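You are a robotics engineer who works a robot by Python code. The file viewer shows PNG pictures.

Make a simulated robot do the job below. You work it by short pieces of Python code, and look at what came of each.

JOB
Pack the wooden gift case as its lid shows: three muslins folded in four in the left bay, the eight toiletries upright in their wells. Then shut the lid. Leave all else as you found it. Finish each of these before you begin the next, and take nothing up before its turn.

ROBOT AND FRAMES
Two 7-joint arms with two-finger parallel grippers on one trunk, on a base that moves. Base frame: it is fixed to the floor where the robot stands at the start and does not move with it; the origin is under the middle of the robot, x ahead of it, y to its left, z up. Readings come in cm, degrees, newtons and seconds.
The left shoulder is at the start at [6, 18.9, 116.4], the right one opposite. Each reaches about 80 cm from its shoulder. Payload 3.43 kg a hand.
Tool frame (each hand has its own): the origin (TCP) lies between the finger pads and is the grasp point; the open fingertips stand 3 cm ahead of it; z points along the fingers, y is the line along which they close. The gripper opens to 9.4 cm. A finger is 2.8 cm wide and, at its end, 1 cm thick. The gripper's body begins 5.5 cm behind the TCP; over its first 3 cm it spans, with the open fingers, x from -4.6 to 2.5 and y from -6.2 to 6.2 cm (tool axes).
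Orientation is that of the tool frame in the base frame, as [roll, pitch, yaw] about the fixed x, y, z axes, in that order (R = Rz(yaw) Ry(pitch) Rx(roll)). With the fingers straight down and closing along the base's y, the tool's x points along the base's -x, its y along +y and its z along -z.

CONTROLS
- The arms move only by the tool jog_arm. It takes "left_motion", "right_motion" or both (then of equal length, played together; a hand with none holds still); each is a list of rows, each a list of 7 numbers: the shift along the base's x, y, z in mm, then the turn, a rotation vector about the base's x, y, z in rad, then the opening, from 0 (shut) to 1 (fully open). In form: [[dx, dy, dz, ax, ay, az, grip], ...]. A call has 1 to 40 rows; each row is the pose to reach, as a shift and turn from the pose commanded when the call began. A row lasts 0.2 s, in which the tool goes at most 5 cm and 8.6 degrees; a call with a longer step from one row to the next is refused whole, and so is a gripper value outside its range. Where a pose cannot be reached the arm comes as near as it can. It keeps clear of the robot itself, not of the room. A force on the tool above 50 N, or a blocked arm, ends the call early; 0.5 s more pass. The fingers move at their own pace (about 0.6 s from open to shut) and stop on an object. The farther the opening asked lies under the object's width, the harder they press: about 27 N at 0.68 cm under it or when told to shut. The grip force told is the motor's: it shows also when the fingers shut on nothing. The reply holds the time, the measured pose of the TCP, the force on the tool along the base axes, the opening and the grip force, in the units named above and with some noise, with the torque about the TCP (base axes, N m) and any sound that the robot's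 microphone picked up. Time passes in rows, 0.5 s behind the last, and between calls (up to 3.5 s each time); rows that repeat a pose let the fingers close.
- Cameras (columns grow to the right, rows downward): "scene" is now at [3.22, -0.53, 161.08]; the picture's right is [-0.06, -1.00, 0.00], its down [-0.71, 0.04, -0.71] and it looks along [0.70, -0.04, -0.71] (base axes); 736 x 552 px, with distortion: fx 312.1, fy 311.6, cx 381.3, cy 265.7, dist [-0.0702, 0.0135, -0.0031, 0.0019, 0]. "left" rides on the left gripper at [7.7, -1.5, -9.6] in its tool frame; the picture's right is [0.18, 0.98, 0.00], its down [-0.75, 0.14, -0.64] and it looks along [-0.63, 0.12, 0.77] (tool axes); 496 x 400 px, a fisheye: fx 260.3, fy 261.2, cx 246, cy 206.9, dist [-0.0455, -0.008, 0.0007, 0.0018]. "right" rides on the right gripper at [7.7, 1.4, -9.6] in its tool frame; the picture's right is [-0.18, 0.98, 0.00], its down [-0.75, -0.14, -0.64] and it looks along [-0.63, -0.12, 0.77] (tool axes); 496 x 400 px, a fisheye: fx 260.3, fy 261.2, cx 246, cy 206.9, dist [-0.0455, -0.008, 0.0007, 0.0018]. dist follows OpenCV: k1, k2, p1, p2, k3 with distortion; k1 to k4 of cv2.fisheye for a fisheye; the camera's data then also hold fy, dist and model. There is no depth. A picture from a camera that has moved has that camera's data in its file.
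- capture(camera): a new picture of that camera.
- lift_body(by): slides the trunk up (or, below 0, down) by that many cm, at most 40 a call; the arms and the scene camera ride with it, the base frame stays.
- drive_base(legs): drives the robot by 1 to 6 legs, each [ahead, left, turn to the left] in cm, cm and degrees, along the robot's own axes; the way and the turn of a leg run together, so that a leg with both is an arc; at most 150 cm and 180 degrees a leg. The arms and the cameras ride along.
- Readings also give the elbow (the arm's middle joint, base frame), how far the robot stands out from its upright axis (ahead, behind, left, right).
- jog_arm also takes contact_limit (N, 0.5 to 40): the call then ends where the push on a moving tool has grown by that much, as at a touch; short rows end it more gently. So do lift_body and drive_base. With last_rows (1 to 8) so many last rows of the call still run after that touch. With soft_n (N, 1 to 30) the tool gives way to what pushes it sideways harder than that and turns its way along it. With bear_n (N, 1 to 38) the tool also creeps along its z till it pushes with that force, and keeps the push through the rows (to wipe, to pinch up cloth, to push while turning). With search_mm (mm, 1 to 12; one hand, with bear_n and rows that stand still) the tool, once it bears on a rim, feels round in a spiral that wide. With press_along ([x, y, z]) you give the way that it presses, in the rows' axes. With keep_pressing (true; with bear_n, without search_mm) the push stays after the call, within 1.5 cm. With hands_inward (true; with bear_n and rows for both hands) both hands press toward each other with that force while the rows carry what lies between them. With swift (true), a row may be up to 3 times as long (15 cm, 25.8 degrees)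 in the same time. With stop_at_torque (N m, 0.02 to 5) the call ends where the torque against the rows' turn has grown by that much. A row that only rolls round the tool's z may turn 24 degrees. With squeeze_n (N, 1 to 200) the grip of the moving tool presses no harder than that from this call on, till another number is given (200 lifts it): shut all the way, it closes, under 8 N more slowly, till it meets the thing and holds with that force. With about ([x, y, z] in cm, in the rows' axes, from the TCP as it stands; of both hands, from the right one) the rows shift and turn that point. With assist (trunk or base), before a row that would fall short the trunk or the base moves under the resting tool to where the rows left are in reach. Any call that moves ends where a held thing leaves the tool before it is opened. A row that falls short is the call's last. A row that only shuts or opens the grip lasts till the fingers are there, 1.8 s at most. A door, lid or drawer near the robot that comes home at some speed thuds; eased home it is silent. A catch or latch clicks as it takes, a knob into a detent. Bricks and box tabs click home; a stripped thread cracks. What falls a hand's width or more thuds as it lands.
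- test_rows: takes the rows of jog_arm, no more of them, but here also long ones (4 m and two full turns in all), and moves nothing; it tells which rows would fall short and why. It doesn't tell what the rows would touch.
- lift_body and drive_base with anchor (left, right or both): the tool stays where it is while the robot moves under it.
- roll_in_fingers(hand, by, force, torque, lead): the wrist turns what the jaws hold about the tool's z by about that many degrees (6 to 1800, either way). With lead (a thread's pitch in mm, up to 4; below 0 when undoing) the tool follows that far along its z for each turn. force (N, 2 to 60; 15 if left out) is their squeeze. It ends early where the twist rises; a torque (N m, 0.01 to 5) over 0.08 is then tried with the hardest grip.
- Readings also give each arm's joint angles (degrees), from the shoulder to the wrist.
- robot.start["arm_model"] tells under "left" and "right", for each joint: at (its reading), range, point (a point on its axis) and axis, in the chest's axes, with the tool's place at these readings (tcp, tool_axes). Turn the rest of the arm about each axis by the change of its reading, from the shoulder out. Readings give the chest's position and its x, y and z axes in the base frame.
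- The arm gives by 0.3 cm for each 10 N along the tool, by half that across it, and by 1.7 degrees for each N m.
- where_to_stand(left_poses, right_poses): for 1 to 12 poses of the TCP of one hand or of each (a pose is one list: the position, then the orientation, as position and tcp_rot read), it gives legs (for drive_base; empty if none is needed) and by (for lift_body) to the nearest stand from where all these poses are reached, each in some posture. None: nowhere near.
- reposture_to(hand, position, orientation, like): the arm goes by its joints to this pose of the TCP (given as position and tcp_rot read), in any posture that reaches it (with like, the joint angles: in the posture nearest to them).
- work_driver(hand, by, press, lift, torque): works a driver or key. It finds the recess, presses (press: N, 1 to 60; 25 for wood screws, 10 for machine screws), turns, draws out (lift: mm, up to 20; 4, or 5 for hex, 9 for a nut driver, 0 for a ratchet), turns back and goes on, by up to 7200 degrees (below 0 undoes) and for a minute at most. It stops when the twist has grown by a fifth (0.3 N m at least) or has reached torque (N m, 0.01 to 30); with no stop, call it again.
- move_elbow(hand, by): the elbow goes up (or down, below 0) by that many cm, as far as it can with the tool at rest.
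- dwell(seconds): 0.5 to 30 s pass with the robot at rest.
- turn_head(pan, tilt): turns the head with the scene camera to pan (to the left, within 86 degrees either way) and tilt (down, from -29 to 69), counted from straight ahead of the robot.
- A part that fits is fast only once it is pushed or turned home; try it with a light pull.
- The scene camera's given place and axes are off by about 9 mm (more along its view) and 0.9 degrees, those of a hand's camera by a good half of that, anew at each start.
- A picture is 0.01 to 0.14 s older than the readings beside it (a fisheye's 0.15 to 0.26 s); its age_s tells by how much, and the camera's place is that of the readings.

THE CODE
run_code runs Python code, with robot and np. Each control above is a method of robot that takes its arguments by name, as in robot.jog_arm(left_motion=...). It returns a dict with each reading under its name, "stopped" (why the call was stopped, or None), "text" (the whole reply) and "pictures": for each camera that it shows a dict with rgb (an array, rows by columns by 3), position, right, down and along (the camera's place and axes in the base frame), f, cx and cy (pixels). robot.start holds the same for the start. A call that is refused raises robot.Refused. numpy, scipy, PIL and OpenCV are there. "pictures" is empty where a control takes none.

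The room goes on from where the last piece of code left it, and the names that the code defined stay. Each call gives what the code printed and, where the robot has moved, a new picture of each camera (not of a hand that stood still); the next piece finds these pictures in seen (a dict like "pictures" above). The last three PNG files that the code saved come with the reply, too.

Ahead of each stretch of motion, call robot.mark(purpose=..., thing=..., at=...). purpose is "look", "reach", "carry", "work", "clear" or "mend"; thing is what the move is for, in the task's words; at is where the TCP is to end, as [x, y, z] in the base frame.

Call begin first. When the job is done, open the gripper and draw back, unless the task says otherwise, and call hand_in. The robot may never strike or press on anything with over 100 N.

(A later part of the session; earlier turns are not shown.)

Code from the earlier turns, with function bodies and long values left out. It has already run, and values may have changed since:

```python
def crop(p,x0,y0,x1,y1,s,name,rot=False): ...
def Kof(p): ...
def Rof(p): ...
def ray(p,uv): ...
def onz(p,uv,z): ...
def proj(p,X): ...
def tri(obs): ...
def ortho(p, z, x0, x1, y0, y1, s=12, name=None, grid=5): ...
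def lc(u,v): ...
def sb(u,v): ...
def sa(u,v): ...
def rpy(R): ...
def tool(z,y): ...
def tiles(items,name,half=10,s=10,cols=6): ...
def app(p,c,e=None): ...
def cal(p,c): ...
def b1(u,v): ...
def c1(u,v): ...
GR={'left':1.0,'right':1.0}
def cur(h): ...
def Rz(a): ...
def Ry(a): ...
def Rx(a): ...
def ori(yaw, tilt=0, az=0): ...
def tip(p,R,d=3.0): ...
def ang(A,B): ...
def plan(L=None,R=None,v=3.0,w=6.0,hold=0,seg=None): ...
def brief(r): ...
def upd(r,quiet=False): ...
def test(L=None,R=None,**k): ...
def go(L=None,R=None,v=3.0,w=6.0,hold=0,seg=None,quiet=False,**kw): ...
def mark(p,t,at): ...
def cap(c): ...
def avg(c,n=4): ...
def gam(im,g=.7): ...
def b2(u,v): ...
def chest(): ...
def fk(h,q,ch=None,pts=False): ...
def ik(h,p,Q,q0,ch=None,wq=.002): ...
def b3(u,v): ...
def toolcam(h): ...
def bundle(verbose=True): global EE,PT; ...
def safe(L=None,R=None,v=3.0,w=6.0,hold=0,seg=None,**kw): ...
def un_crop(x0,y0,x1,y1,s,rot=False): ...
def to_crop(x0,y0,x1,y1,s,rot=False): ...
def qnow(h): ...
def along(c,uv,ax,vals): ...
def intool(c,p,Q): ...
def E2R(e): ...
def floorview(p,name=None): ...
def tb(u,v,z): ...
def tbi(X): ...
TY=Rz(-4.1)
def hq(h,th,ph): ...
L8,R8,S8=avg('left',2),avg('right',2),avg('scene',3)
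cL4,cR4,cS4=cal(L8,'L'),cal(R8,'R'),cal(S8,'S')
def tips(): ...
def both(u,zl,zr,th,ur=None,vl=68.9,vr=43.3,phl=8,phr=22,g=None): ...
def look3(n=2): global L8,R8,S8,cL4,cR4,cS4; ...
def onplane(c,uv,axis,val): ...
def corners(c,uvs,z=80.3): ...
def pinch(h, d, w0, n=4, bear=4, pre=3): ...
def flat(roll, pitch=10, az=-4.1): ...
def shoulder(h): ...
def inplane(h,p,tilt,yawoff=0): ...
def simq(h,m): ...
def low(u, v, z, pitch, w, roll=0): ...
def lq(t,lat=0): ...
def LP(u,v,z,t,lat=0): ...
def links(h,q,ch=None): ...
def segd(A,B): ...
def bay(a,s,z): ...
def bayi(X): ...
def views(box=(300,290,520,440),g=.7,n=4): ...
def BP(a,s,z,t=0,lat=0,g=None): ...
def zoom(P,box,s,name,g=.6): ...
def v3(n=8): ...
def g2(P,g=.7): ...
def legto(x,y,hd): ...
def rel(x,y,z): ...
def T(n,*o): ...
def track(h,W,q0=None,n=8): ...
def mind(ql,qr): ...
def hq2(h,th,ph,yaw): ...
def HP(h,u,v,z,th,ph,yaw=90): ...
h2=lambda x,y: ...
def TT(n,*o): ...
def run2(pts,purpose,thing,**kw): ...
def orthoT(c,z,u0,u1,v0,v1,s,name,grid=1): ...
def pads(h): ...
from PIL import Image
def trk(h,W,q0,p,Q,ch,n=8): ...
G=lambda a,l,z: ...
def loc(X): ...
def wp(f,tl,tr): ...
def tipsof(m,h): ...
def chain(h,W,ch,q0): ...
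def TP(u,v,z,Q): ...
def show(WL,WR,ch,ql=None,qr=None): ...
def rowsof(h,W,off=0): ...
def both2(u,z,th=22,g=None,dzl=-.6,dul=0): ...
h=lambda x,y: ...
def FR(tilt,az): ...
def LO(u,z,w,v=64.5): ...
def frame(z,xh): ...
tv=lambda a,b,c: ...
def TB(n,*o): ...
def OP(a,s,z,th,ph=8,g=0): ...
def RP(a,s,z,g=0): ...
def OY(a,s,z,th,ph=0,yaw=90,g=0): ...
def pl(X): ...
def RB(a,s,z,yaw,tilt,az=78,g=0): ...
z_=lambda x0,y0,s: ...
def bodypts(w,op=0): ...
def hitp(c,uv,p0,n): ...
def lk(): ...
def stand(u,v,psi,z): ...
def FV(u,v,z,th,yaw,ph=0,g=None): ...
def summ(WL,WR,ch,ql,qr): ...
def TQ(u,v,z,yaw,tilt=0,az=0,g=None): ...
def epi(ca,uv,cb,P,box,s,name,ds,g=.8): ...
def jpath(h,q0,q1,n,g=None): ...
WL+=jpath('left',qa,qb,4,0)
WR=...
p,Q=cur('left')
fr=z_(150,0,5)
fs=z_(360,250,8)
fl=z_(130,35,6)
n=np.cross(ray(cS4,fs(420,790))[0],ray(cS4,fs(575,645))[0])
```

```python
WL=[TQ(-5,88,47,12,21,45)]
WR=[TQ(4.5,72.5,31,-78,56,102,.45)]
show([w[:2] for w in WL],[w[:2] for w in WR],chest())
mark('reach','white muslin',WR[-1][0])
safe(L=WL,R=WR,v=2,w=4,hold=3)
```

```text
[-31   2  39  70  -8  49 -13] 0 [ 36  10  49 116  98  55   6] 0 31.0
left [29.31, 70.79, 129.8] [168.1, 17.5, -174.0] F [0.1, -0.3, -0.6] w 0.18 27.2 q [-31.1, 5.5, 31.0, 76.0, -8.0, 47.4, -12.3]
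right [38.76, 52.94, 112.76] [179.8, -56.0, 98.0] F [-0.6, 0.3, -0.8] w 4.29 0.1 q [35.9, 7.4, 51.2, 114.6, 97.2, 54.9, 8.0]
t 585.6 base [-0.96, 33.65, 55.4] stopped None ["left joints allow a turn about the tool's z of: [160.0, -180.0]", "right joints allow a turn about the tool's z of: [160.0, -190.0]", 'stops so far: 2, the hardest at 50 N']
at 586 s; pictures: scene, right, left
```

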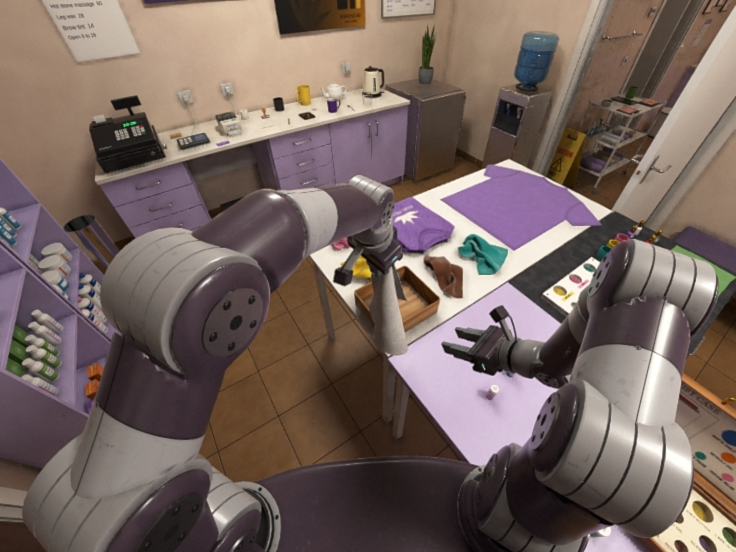

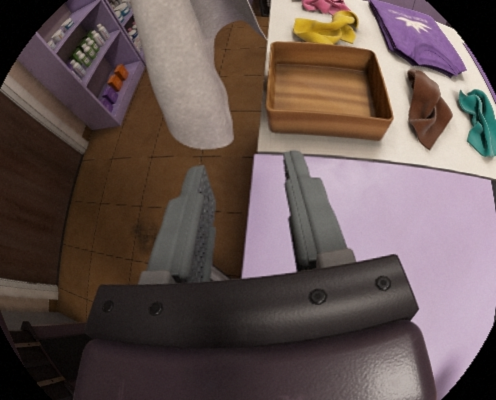

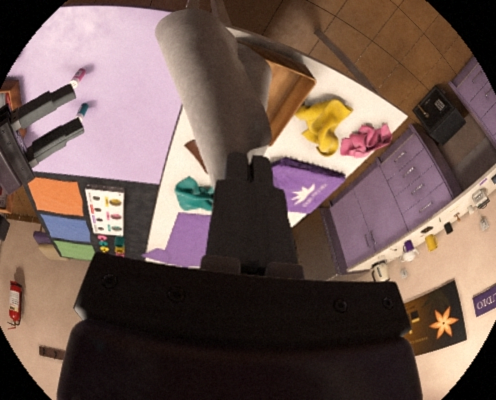

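```python
look3(8)
zoom(R8,(120,0,360,210),4,'r.png',.8)
zoom(S8,(350,250,460,380),8,'s.png',.8);zoom(L8,(110,35,330,235),5,'l.png',.7)
```

```text
at 587 s; pictures: r.png, s.png, l.png
```

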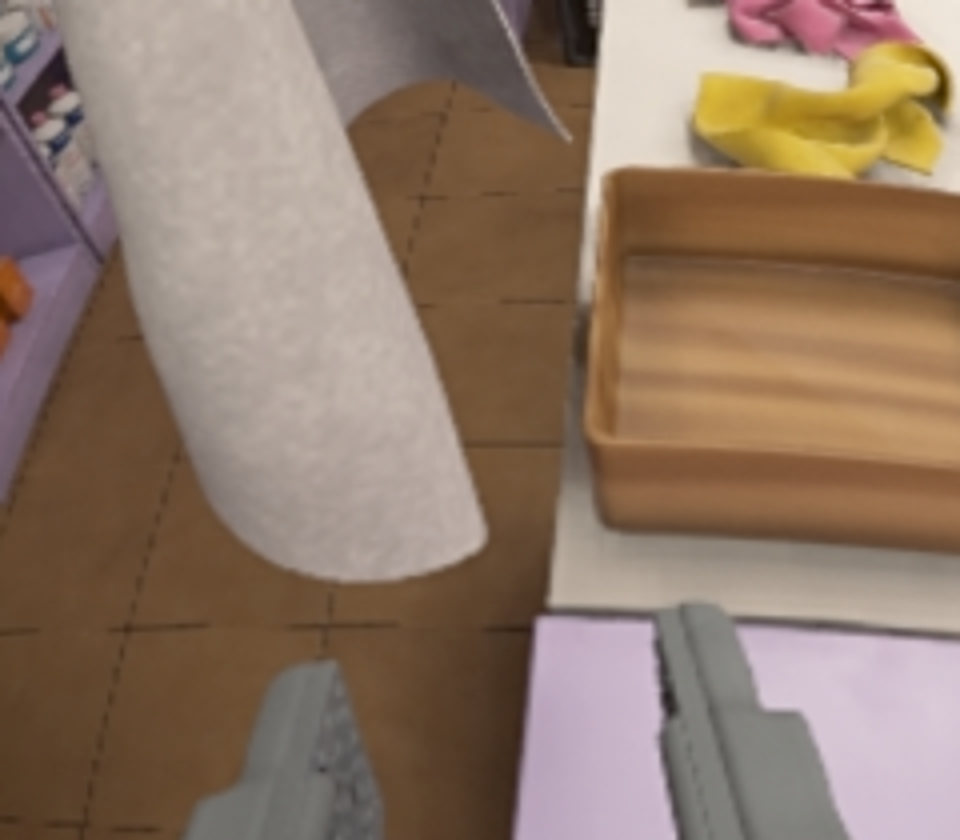

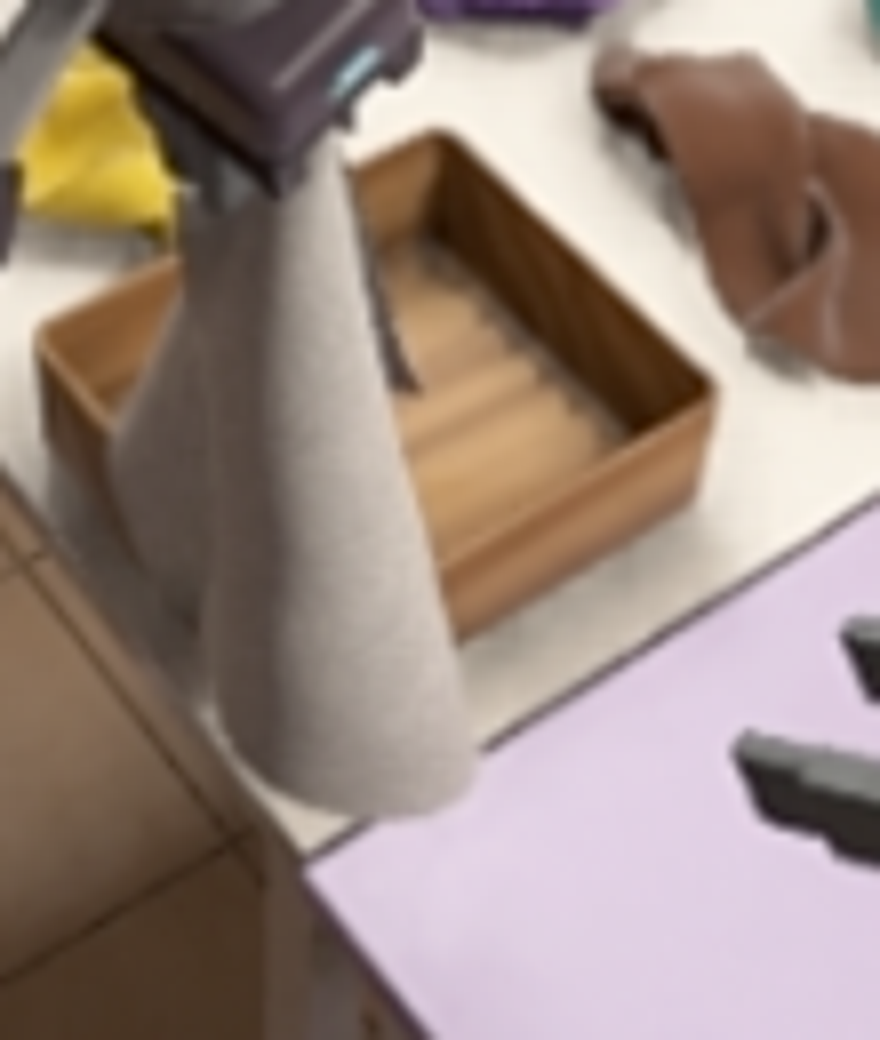

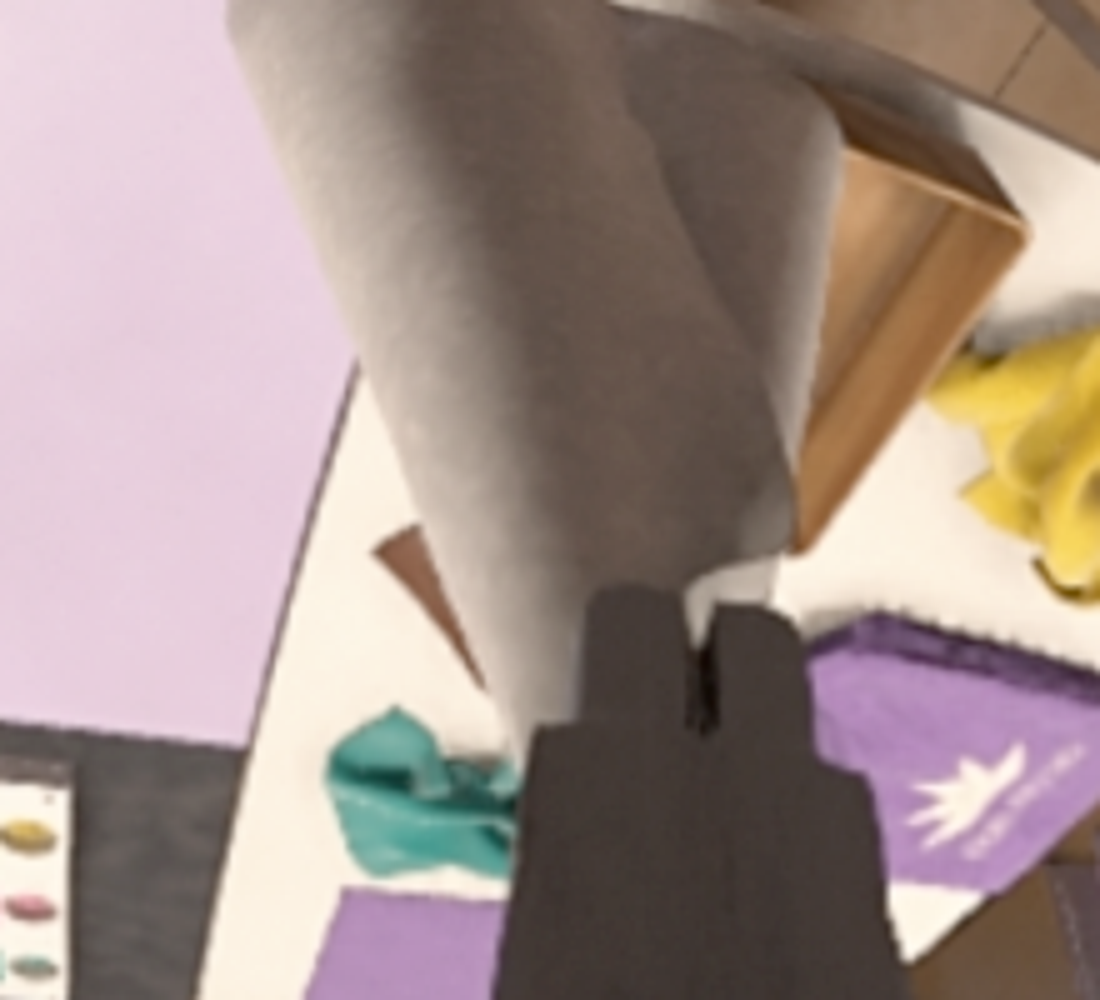

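```python
fr=z_(120,0,4);fs=z_(350,250,8)
TT('B',(cR4,fr(570,138)),(cS4,fs(418,388)))
r=robot.dwell(seconds=4);upd(r,True)
look3(6)
zoom(R8,(120,0,360,210),4,'r.png',.8)
zoom(S8,(350,250,460,380),8,'s.png',.8);zoom(L8,(110,35,330,235),5,'l.png',.7)
```

```text
B [ 4.  89.8 28.4] 1.5
at 591 s; pictures: scene, r.png, s.png, l.png
```

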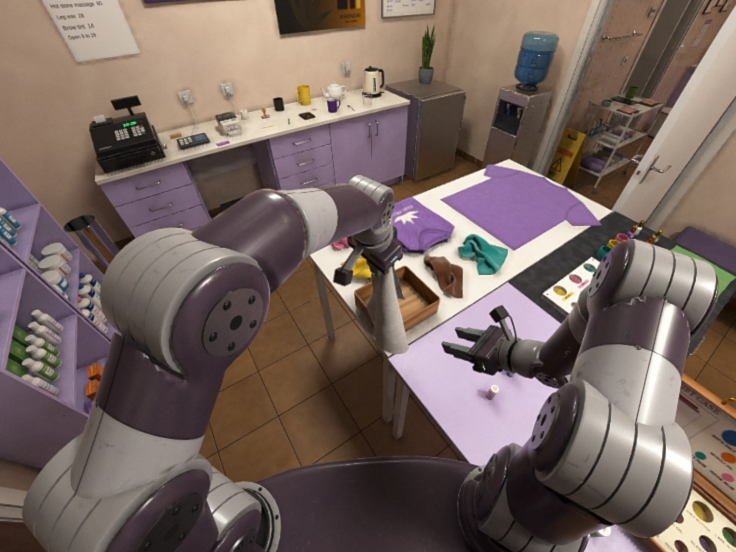

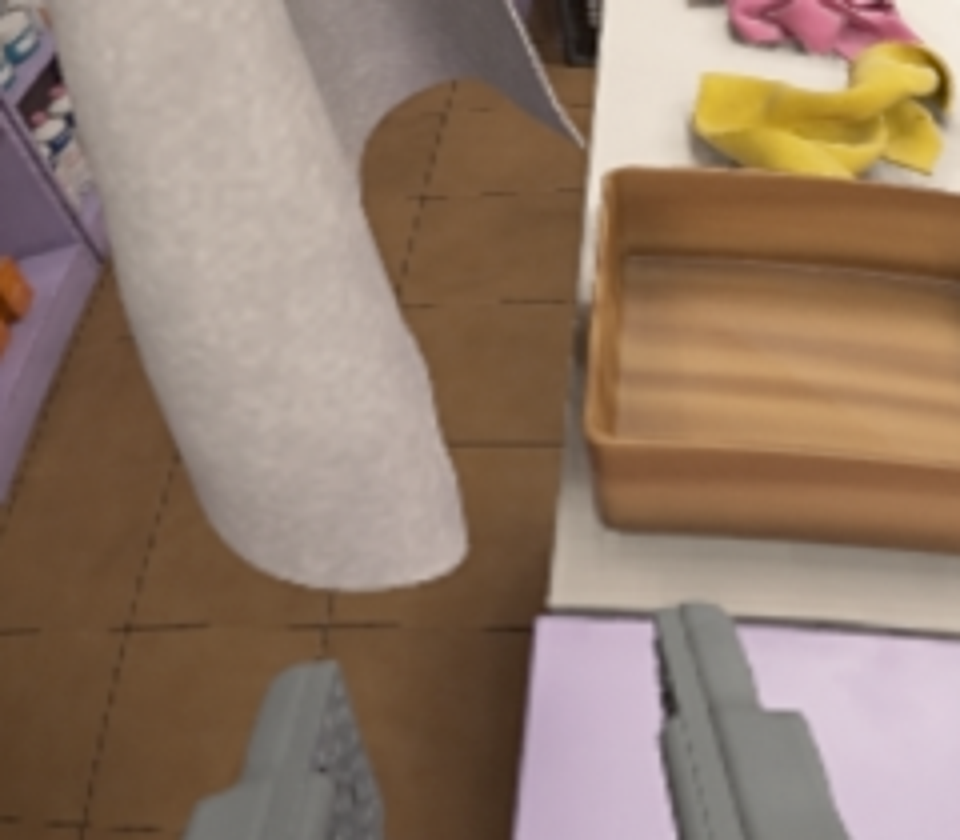

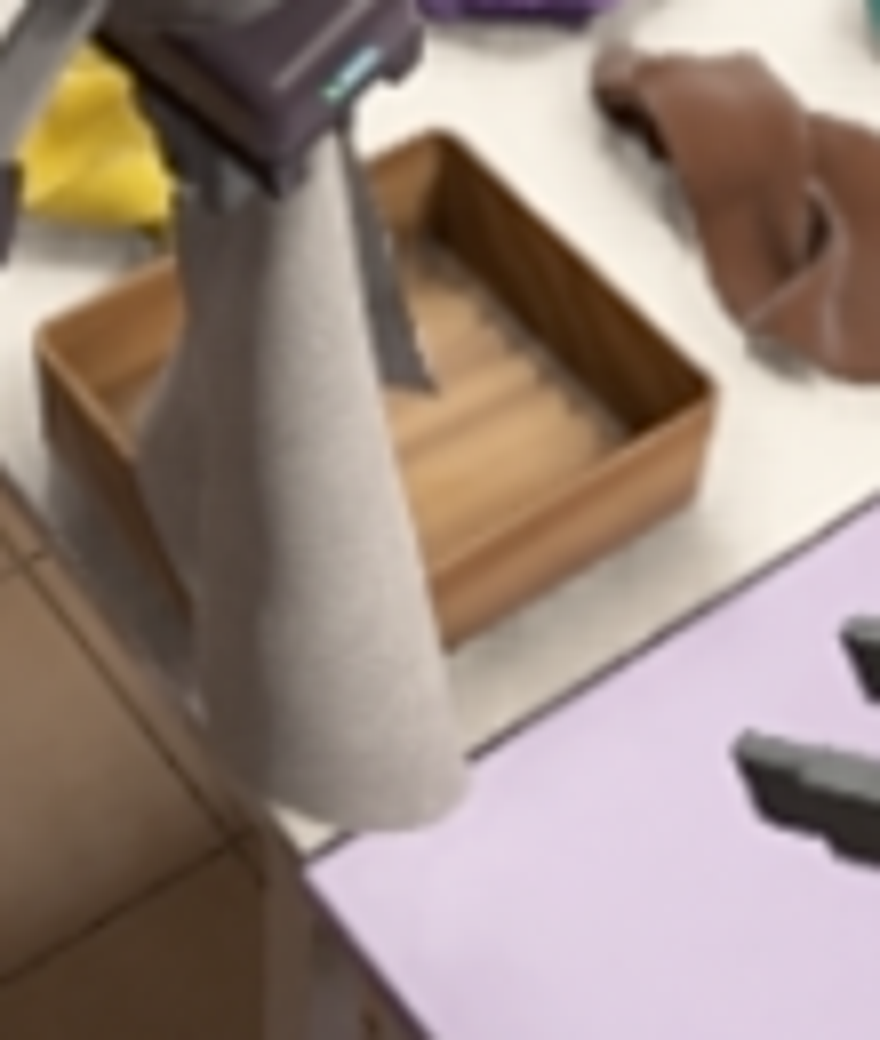

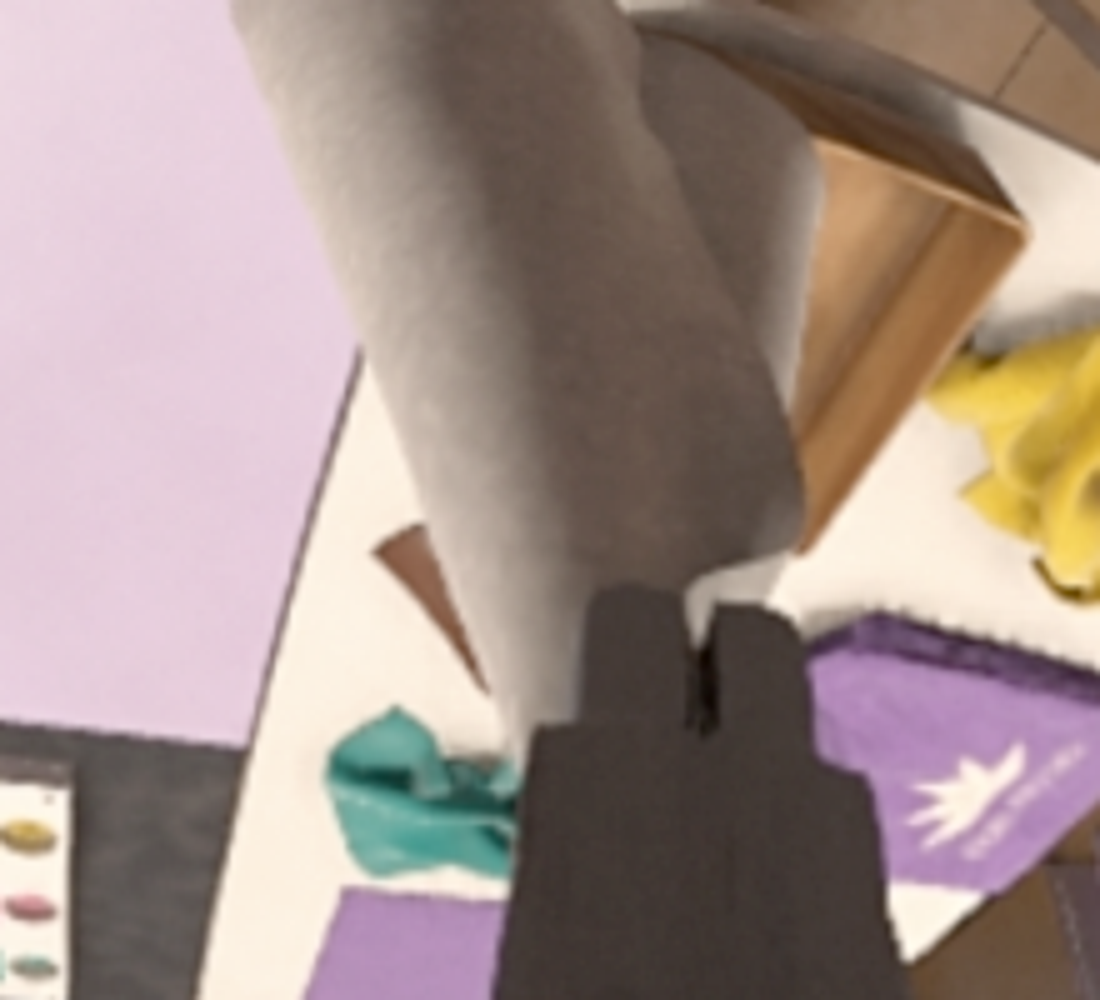

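```python
B=TT('B',(cR4,fr(584,148)),(cS4,fs(436,393)))
n=np.cross(ray(cS4,fs(436,393))[0],ray(cS4,fs(385,383))[0])
for q in ((540,120),(500,95),(465,80)): print(tbi(hitp(cR4,fr(*q),np.array(cS4['position']),n)))
n=np.cross(ray(cS4,fs(436,393))[0],ray(cS4,fs(350,140))[0])
for q in ((545,75),(508,0)): print('edge',tbi(hitp(cR4,fr(*q),np.array(cS4['position']),n)))
TT('lobe',(cR4,fr(467,545)),(cS4,fs(468,785)))
TT('lobe bottom',(cR4,fr(340,590)),(cS4,fs(350,825)))
for az,tl in ((110,60),(120,60),(130,60),(120,68)):
    w=TQ(3,91.5,28.3,az-180,tl,az,.45);print(az,tl,chain('right',[w[:2]],chest(),qnow('right')),robot.test_rows(**plan(R=[w]))['text'][:150])
```

```text
B [ 4.4 89.3 28.4] 1.4
[ 7.  67.7 44.1]
[ 7.  67.8 44. ]
[ 7.  67.6 44.2]
edge [ 3.6 88.9 30.9]
edge [ 3.1 89.2 33.2]
lobe [ 0.4 81.6 19.1] 4.6
lobe bottom [-3.7 82.  17.8] 4.4
110 60 [(array([  9.,  32.,  43.,  85., 108.,  51.,  23.]), 0)] every row is in reach
120 60 [(array([11., 32., 48., 72., 91., 55., 33.]), 0.07)] every row is in reach
130 60 [(array([ 10.,  63., -12., 105.,  85.,  55.,  28.]), 2.15)] right hand would fall short: row 4, 5, 6, 7, 8 (row 4: joint 6 at its end (1 is at the shoulder); short by 2.9 cm and 4.0 degrees; another posture of 
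120 68 [(array([10., 17., 90., 34., 90., 55., 44.]), 3.08)] right hand would fall short: row 2, 3, 4, 5, 6, 7, 8 (row 2: joint 6 at its end (1 is at the shoulder); short by 0.9 cm and 1.0 degrees; another postu
at 591 s; pictures: scene
```

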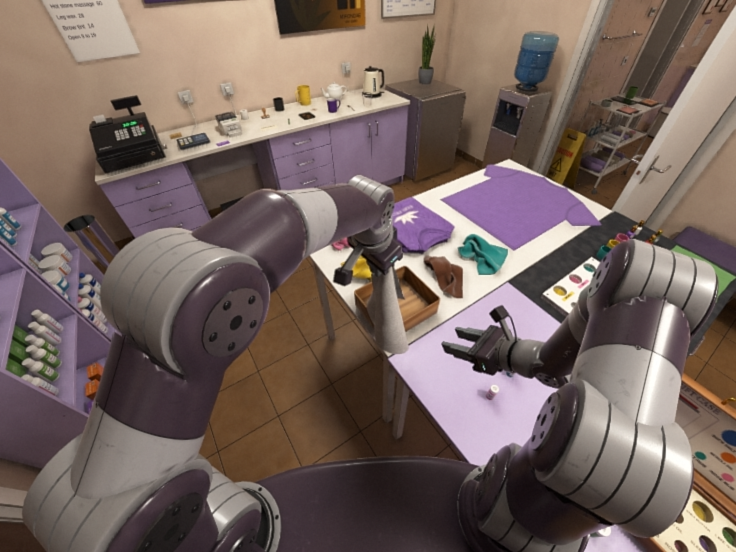

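```python
n=np.cross(ray(cR4,fr(584,148))[0],ray(cR4,fr(510,102))[0]);e=TY@np.array([-.26,-.02,.96])
d=np.cross(n,e);d/=np.linalg.norm(d);d=TY.T@d*np.sign((TY.T@d)[1]);print(d.round(2),np.degrees(np.arctan2(d[1],d[0])),np.degrees(np.arcsin(d[2])))
Q=TY@ori(116-180,62,116);P=B-Q@np.array([-1.2,0,6.0])
print(tbi(P+3*Q[:,2]))
mark('reach','white muslin',P)
safe(R=[(tip(tb(6.5,80,31),Q),Q,.45),(P,Q,.45)],v=2.2,w=4)
look3(4)
zoom(R8,(150,30,350,230),5,'r.png',.8)
zoom(S8,(370,260,460,350),10,'s.png',.8)
```

```text
[-0.56  0.82 -0.14] 124.53182736431367 -7.765125373009008
[ 5.3 87.4 30.9]
NOT RUN: right hand would fall short: row 2, 3, 4, 5, 6, 7, 8, 9 (row 2: joint 6 at its end (1 is at the shoulder); short by 1.7 cm and 3.0 degrees; another posture of the arm reaches the last pose; with assist the robot looks for a place from which the rows are in reach)
Traceback (most recent call last):
  File "code304", line 6, in <module>
    safe(R=[(tip(tb(6.5,80,31),Q),Q,.45),(P,Q,.45)],v=2.2,w=4)
    ~~~~^^^^^^^^^^^^^^^^^^^^^^^^^^^^^^^^^^^^^^^^^^^^^^^^^^^^^^
  File "code20", line 5, in safe
    print('NOT RUN:',t);raise RuntimeError('reach')
                        ^^^^^^^^^^^^^^^^^^^^^^^^^^^
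RuntimeError: reach
at 591 s; pictures: scene
```

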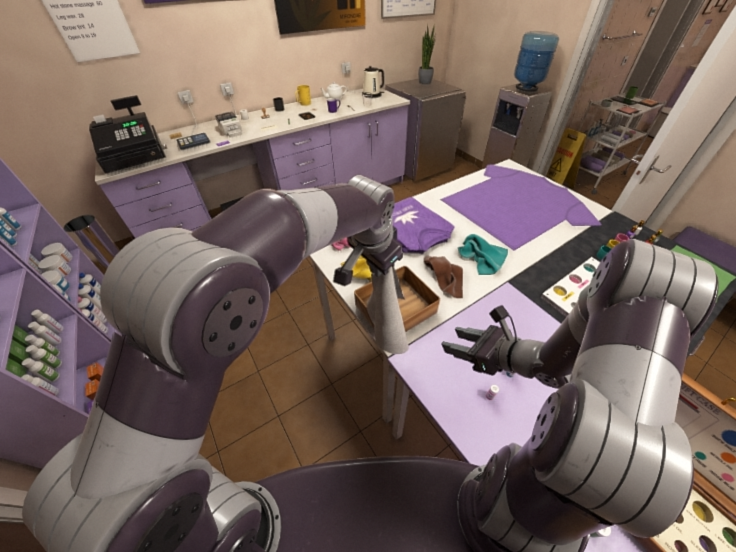

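```python
def GP(az,tl,zb,roll=0):
    Q=TY@ori(az-180,tl,az)@Rz(roll);return (B-Q@np.array([-1.2,0,zb]),Q,.45)
for az in (98,105,112):
  for tl in (62,70,78):
    W=[GP(az,tl,6),GP(az,tl,.3)]
    print(az,tl,chain('right',[w[:2] for w in W],chest(),qnow('right')),robot.test_rows(**plan(R=W))['text'][:60])
```

```text
98 62 [(array([ 12.,  19.,  50.,  97., 122.,  53.,  14.]), 0), (array([  6.,  28.,  49.,  87., 128.,  51.,  15.]), 0)] every row is in reach
98 70 [(array([ 14.,  -3.,  95.,  61., 115.,  55.,  26.]), 0.35), (array([  7.,  11.,  91.,  50., 121.,  52.,  26.]), 0.03)] every row is in reach
98 78 [(array([ 13.,  -1.,  95.,  59., 120.,  55.,  24.]), 4.11), (array([  7.,  12.,  95.,  43., 125.,  55.,  25.]), 3.73)] right hand would fall short: row 1, 2, 3, 4, 5, 6, 7, 8 (row
105 62 [(array([ 15.,  21.,  50.,  91., 109.,  54.,  20.]), 0), (array([  8.,  29.,  49.,  82., 115.,  52.,  20.]), 0)] every row is in reach
105 70 [(array([ 16.,  -0.,  95.,  53., 104.,  55.,  33.]), 1.56), (array([ 10.,  13.,  94.,  39., 108.,  54.,  34.]), 1.2)] right hand would fall short: row 3, 4, 5, 6 (row 3: joint 2,
105 78 [(array([ 14.,   2.,  95.,  53., 110.,  55.,  30.]), 5.11), (array([  8.,  14.,  95.,  37., 114.,  55.,  31.]), 4.71)] right hand would fall short: row 2, 3, 4, 5, 6, 7, 8 (row 2:
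112 62 [(array([17.,  8., 80., 58., 90., 55., 39.]), 0.25), (array([10., 18., 78., 51., 96., 52., 39.]), 0)] right hand would fall short: row 5 (row 5: joint 6 at its en
112 70 [(array([16.,  2., 95., 46., 95., 55., 39.]), 3.25), (array([10., 15., 95., 32., 98., 55., 41.]), 2.87)] right hand would fall short: row 2, 3, 4, 5, 6, 7, 8 (row 2:
112 78 [(array([ 14.,   4.,  95.,  46., 102.,  55.,  35.]), 6.52), (array([  9.,  16.,  95.,  32., 105.,  55.,  37.]), 6.12)] right hand would fall short: row 1, 2, 3, 4, 5, 6, 7, 8 (row
at 591 s; pictures: scene
```

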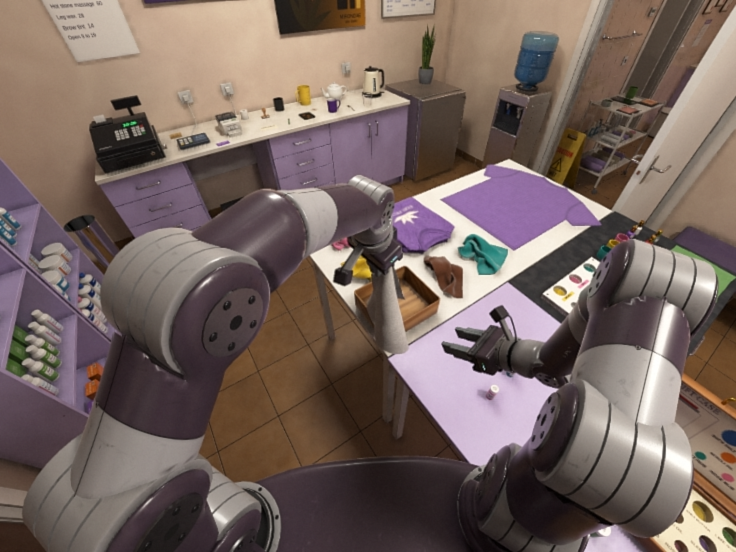

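```python
Q=TY@ori(100-180,66,100);P=B-Q@np.array([-1.2,0.4,6.0])
print(tbi(P+3*Q[:,2]),(TY.T@Q).round(2))
mark('reach','white muslin',P)
safe(R=[(P,Q,.45)],v=2.2,w=4)
look3(4)
zoom(R8,(150,30,350,230),5,'r.png',.8)
zoom(S8,(370,260,460,350),10,'s.png',.8)
```

```text
[ 4.4 87.  30.7] [[-0.07  0.98 -0.16]
 [ 0.4   0.17  0.9 ]
 [ 0.91  0.   -0.41]]
left [29.26, 70.78, 129.83] [168.1, 17.5, -174.0] F [0.1, -0.2, -0.6] w 0.18 27.2 q [-31.1, 5.3, 31.0, 76.2, -8.0, 47.4, -12.3]
right [39.61, 67.11, 111.94] [-179.7, -66.3, 95.9] F [-0.1, -0.5, -0.3] w 4.29 0.0 q [14.3, 8.9, 71.4, 80.2, 115.7, 56.4, 19.2]
t 592.7 base [-0.97, 33.65, 55.4] stopped None ["right joints allow a turn about the tool's z of: [150.0, -200.0]", 'stops so far: 2, the hardest at 50 N']
at 593 s; pictures: scene, right, r.png, s.png
```

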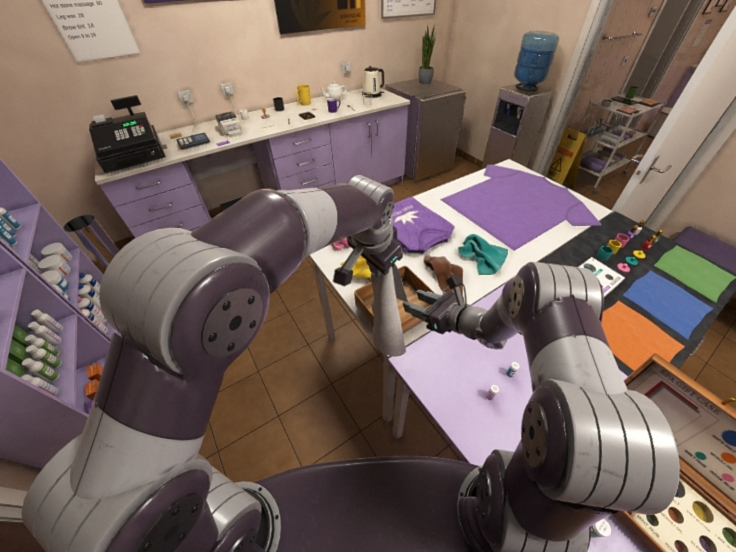

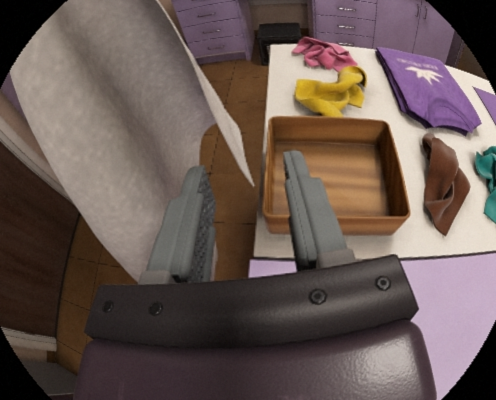

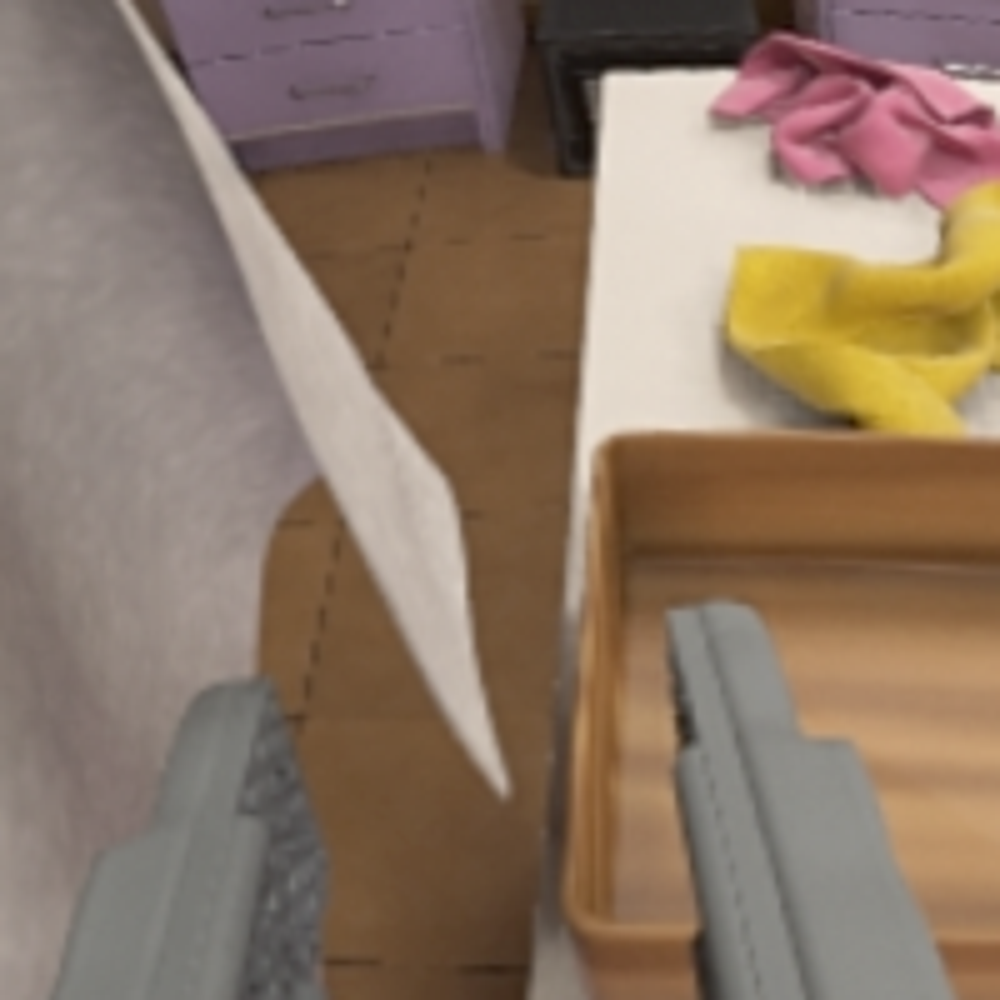

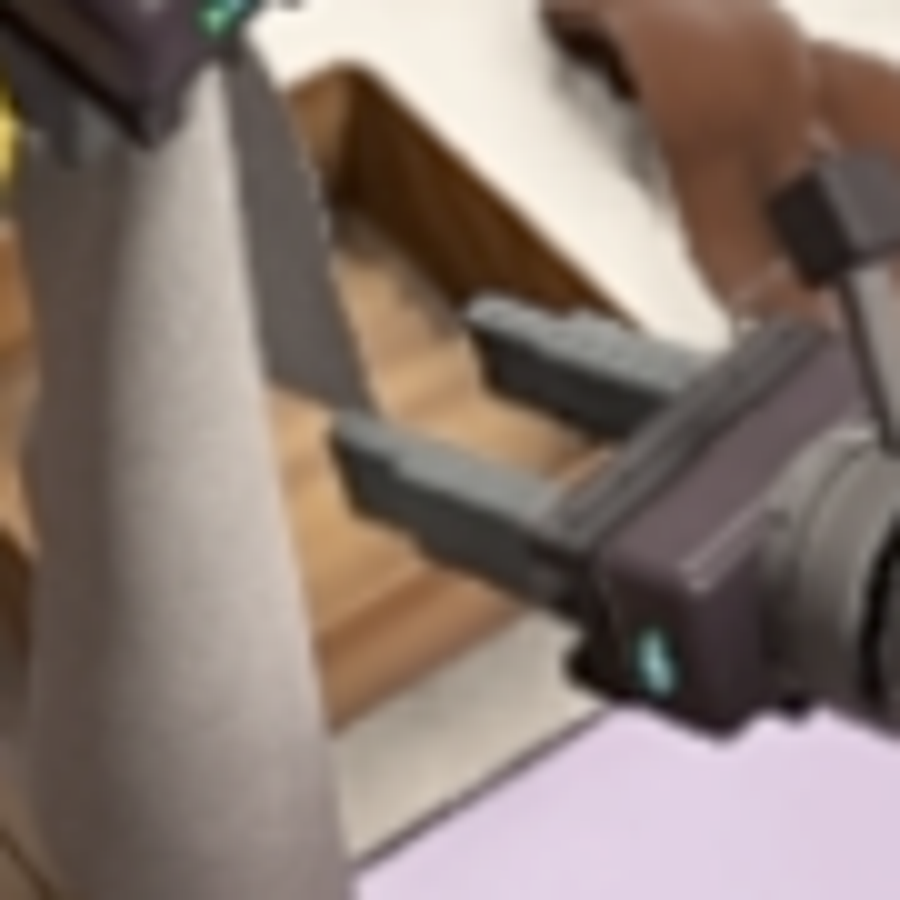

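```python
fr=z_(150,30,5);fs=z_(370,260,10)
B=TT('B',(cR4,fr(510,800)),(cS4,fs(387,428)))
p,Q=cur('right');print(((B-p)@Q).round(1))
P=B-Q@np.array([-1.1,0.4,0.1])
mark('reach','white muslin',P)
safe(R=[(P,Q,.45)],v=1.8,w=4)
look3(2)
zoom(R8,(170,90,330,260),6,'r.png',.8)
zoom(S8,(370,260,460,350),10,'s.png',.8)
```

```text
B [ 4.4 87.3 29. ] 4.0
[-1.5  0.1  4. ]
left [29.26, 70.82, 129.82] [168.1, 17.5, -174.0] F [-0.1, -0.2, -0.6] w 0.18 26.5 q [-31.1, 7.0, 27.3, 78.7, -8.0, 47.0, -12.2]
right [38.97, 70.44, 109.96] [-179.6, -66.3, 95.9] F [-0.3, 0.0, -0.7] w 4.29 0.0 q [9.2, 11.4, 77.5, 68.0, 118.9, 53.1, 22.0]
t 594.8 base [-0.97, 33.65, 55.4] stopped None ["right joints allow a turn about the tool's z of: [150.0, -200.0]", 'stops so far: 2, the hardest at 50 N']
at 595 s; pictures: scene, right, r.png, s.png
```

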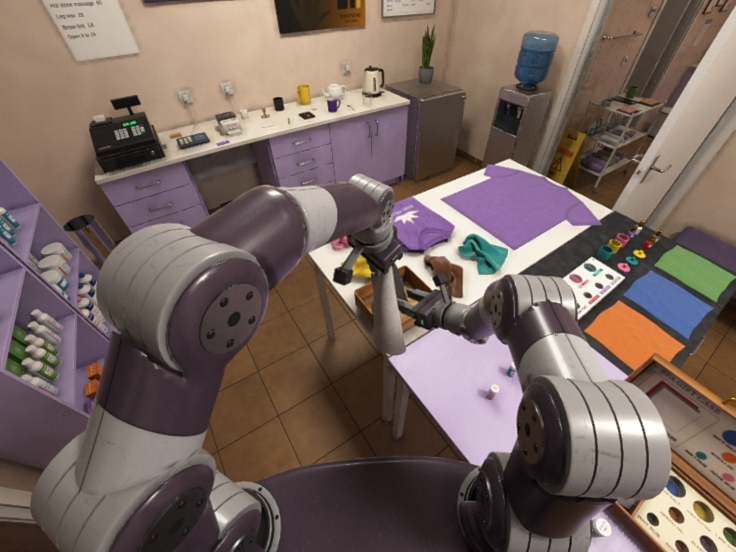

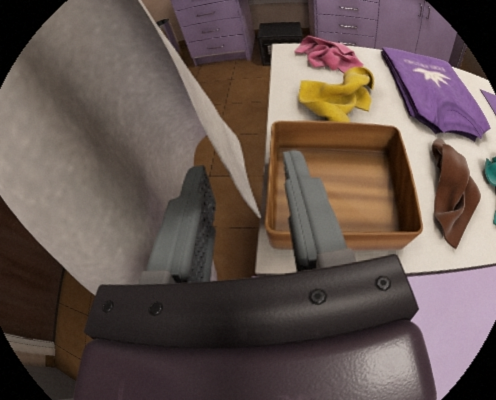

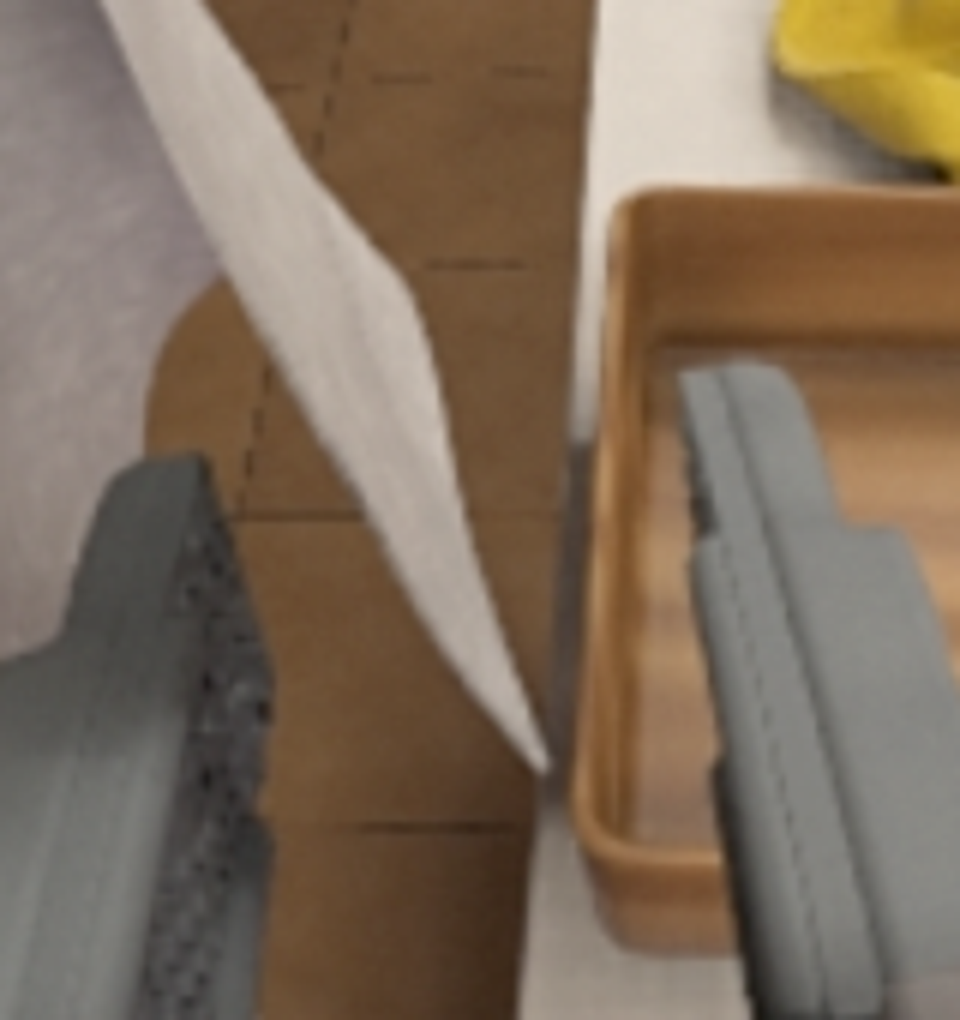

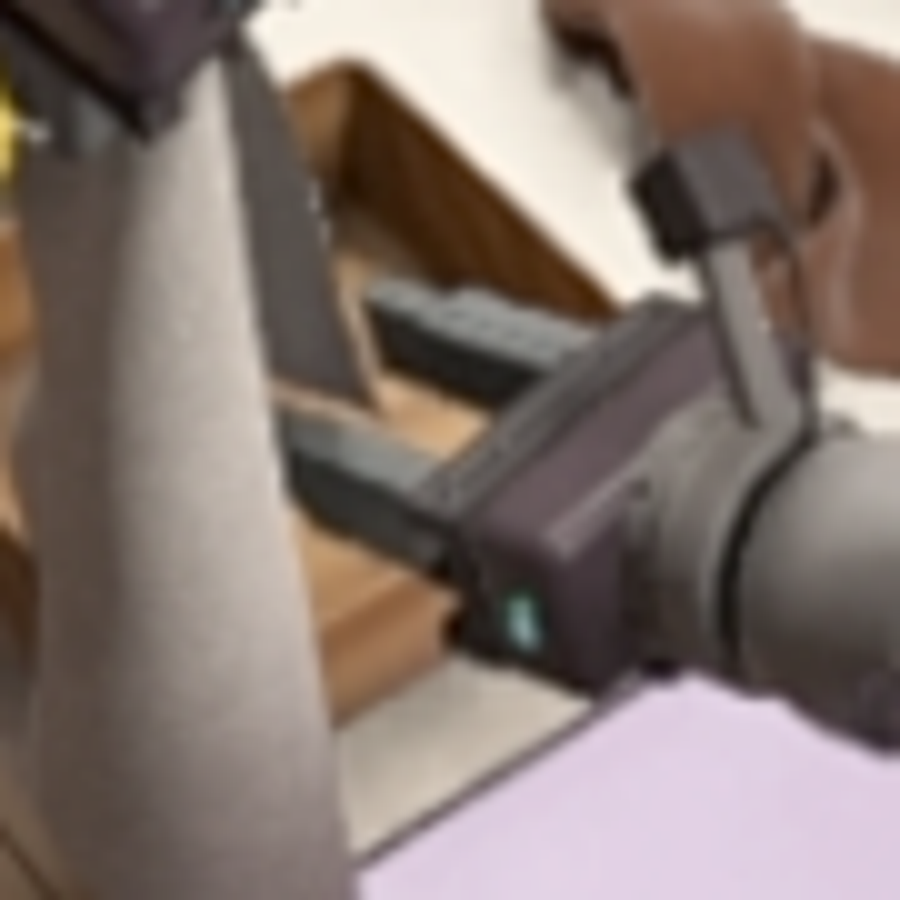

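```python
fr=z_(170,90,6)
B=TT('B',(cR4,fr(548,775)),(cS4,fs(379,413)))
p,Q=cur('right');b=(B-p)@Q;print(b.round(1))
print((proj(cS4,p+Q@[1.4,2.15,3])-[370,260]+.5)*10)
dv=np.array([np.clip(b[0]+1.1,-1,0.5),0,np.clip(b[2]-0.2,-0.5,1.2)]);print(dv)
d=((Q@dv)*10).round(2).tolist()
mark('reach','white muslin',p+Q@dv)
r=robot.jog_arm(right_motion=[d+[0,0,0,.45],d+[0,0,0,0]]);GR['right']=0;upd(r)
look3(3)
zoom(R8,(170,90,330,260),6,'r.png',.8)
zoom(S8,(370,260,460,350),10,'s.png',.8)
```

```text
B [ 4.5 87.8 28.8] 4.3
[-1.   0.6  0.6]
[337.88686641 293.36365132]
[0.13203104 0.         0.35235698]
left [29.26, 70.81, 129.82] [168.1, 17.5, -174.0] F [0.0, -0.3, -0.6] w 0.18 27.1 q [-31.1, 7.0, 27.3, 78.7, -8.0, 47.0, -12.2]
right [39.0, 70.84, 109.96] [-179.3, -66.2, 95.6] F [-0.1, 0.0, -0.5] w 0.6 27.7 q [8.7, 12.1, 77.1, 67.5, 119.1, 52.8, 22.4]
t 595.8 base [-0.96, 33.65, 55.4] stopped None ["right joints allow a turn about the tool's z of: [150.0, -200.0]", 'stops so far: 2, the hardest at 50 N']
at 596 s; pictures: scene, right, r.png, s.png
```

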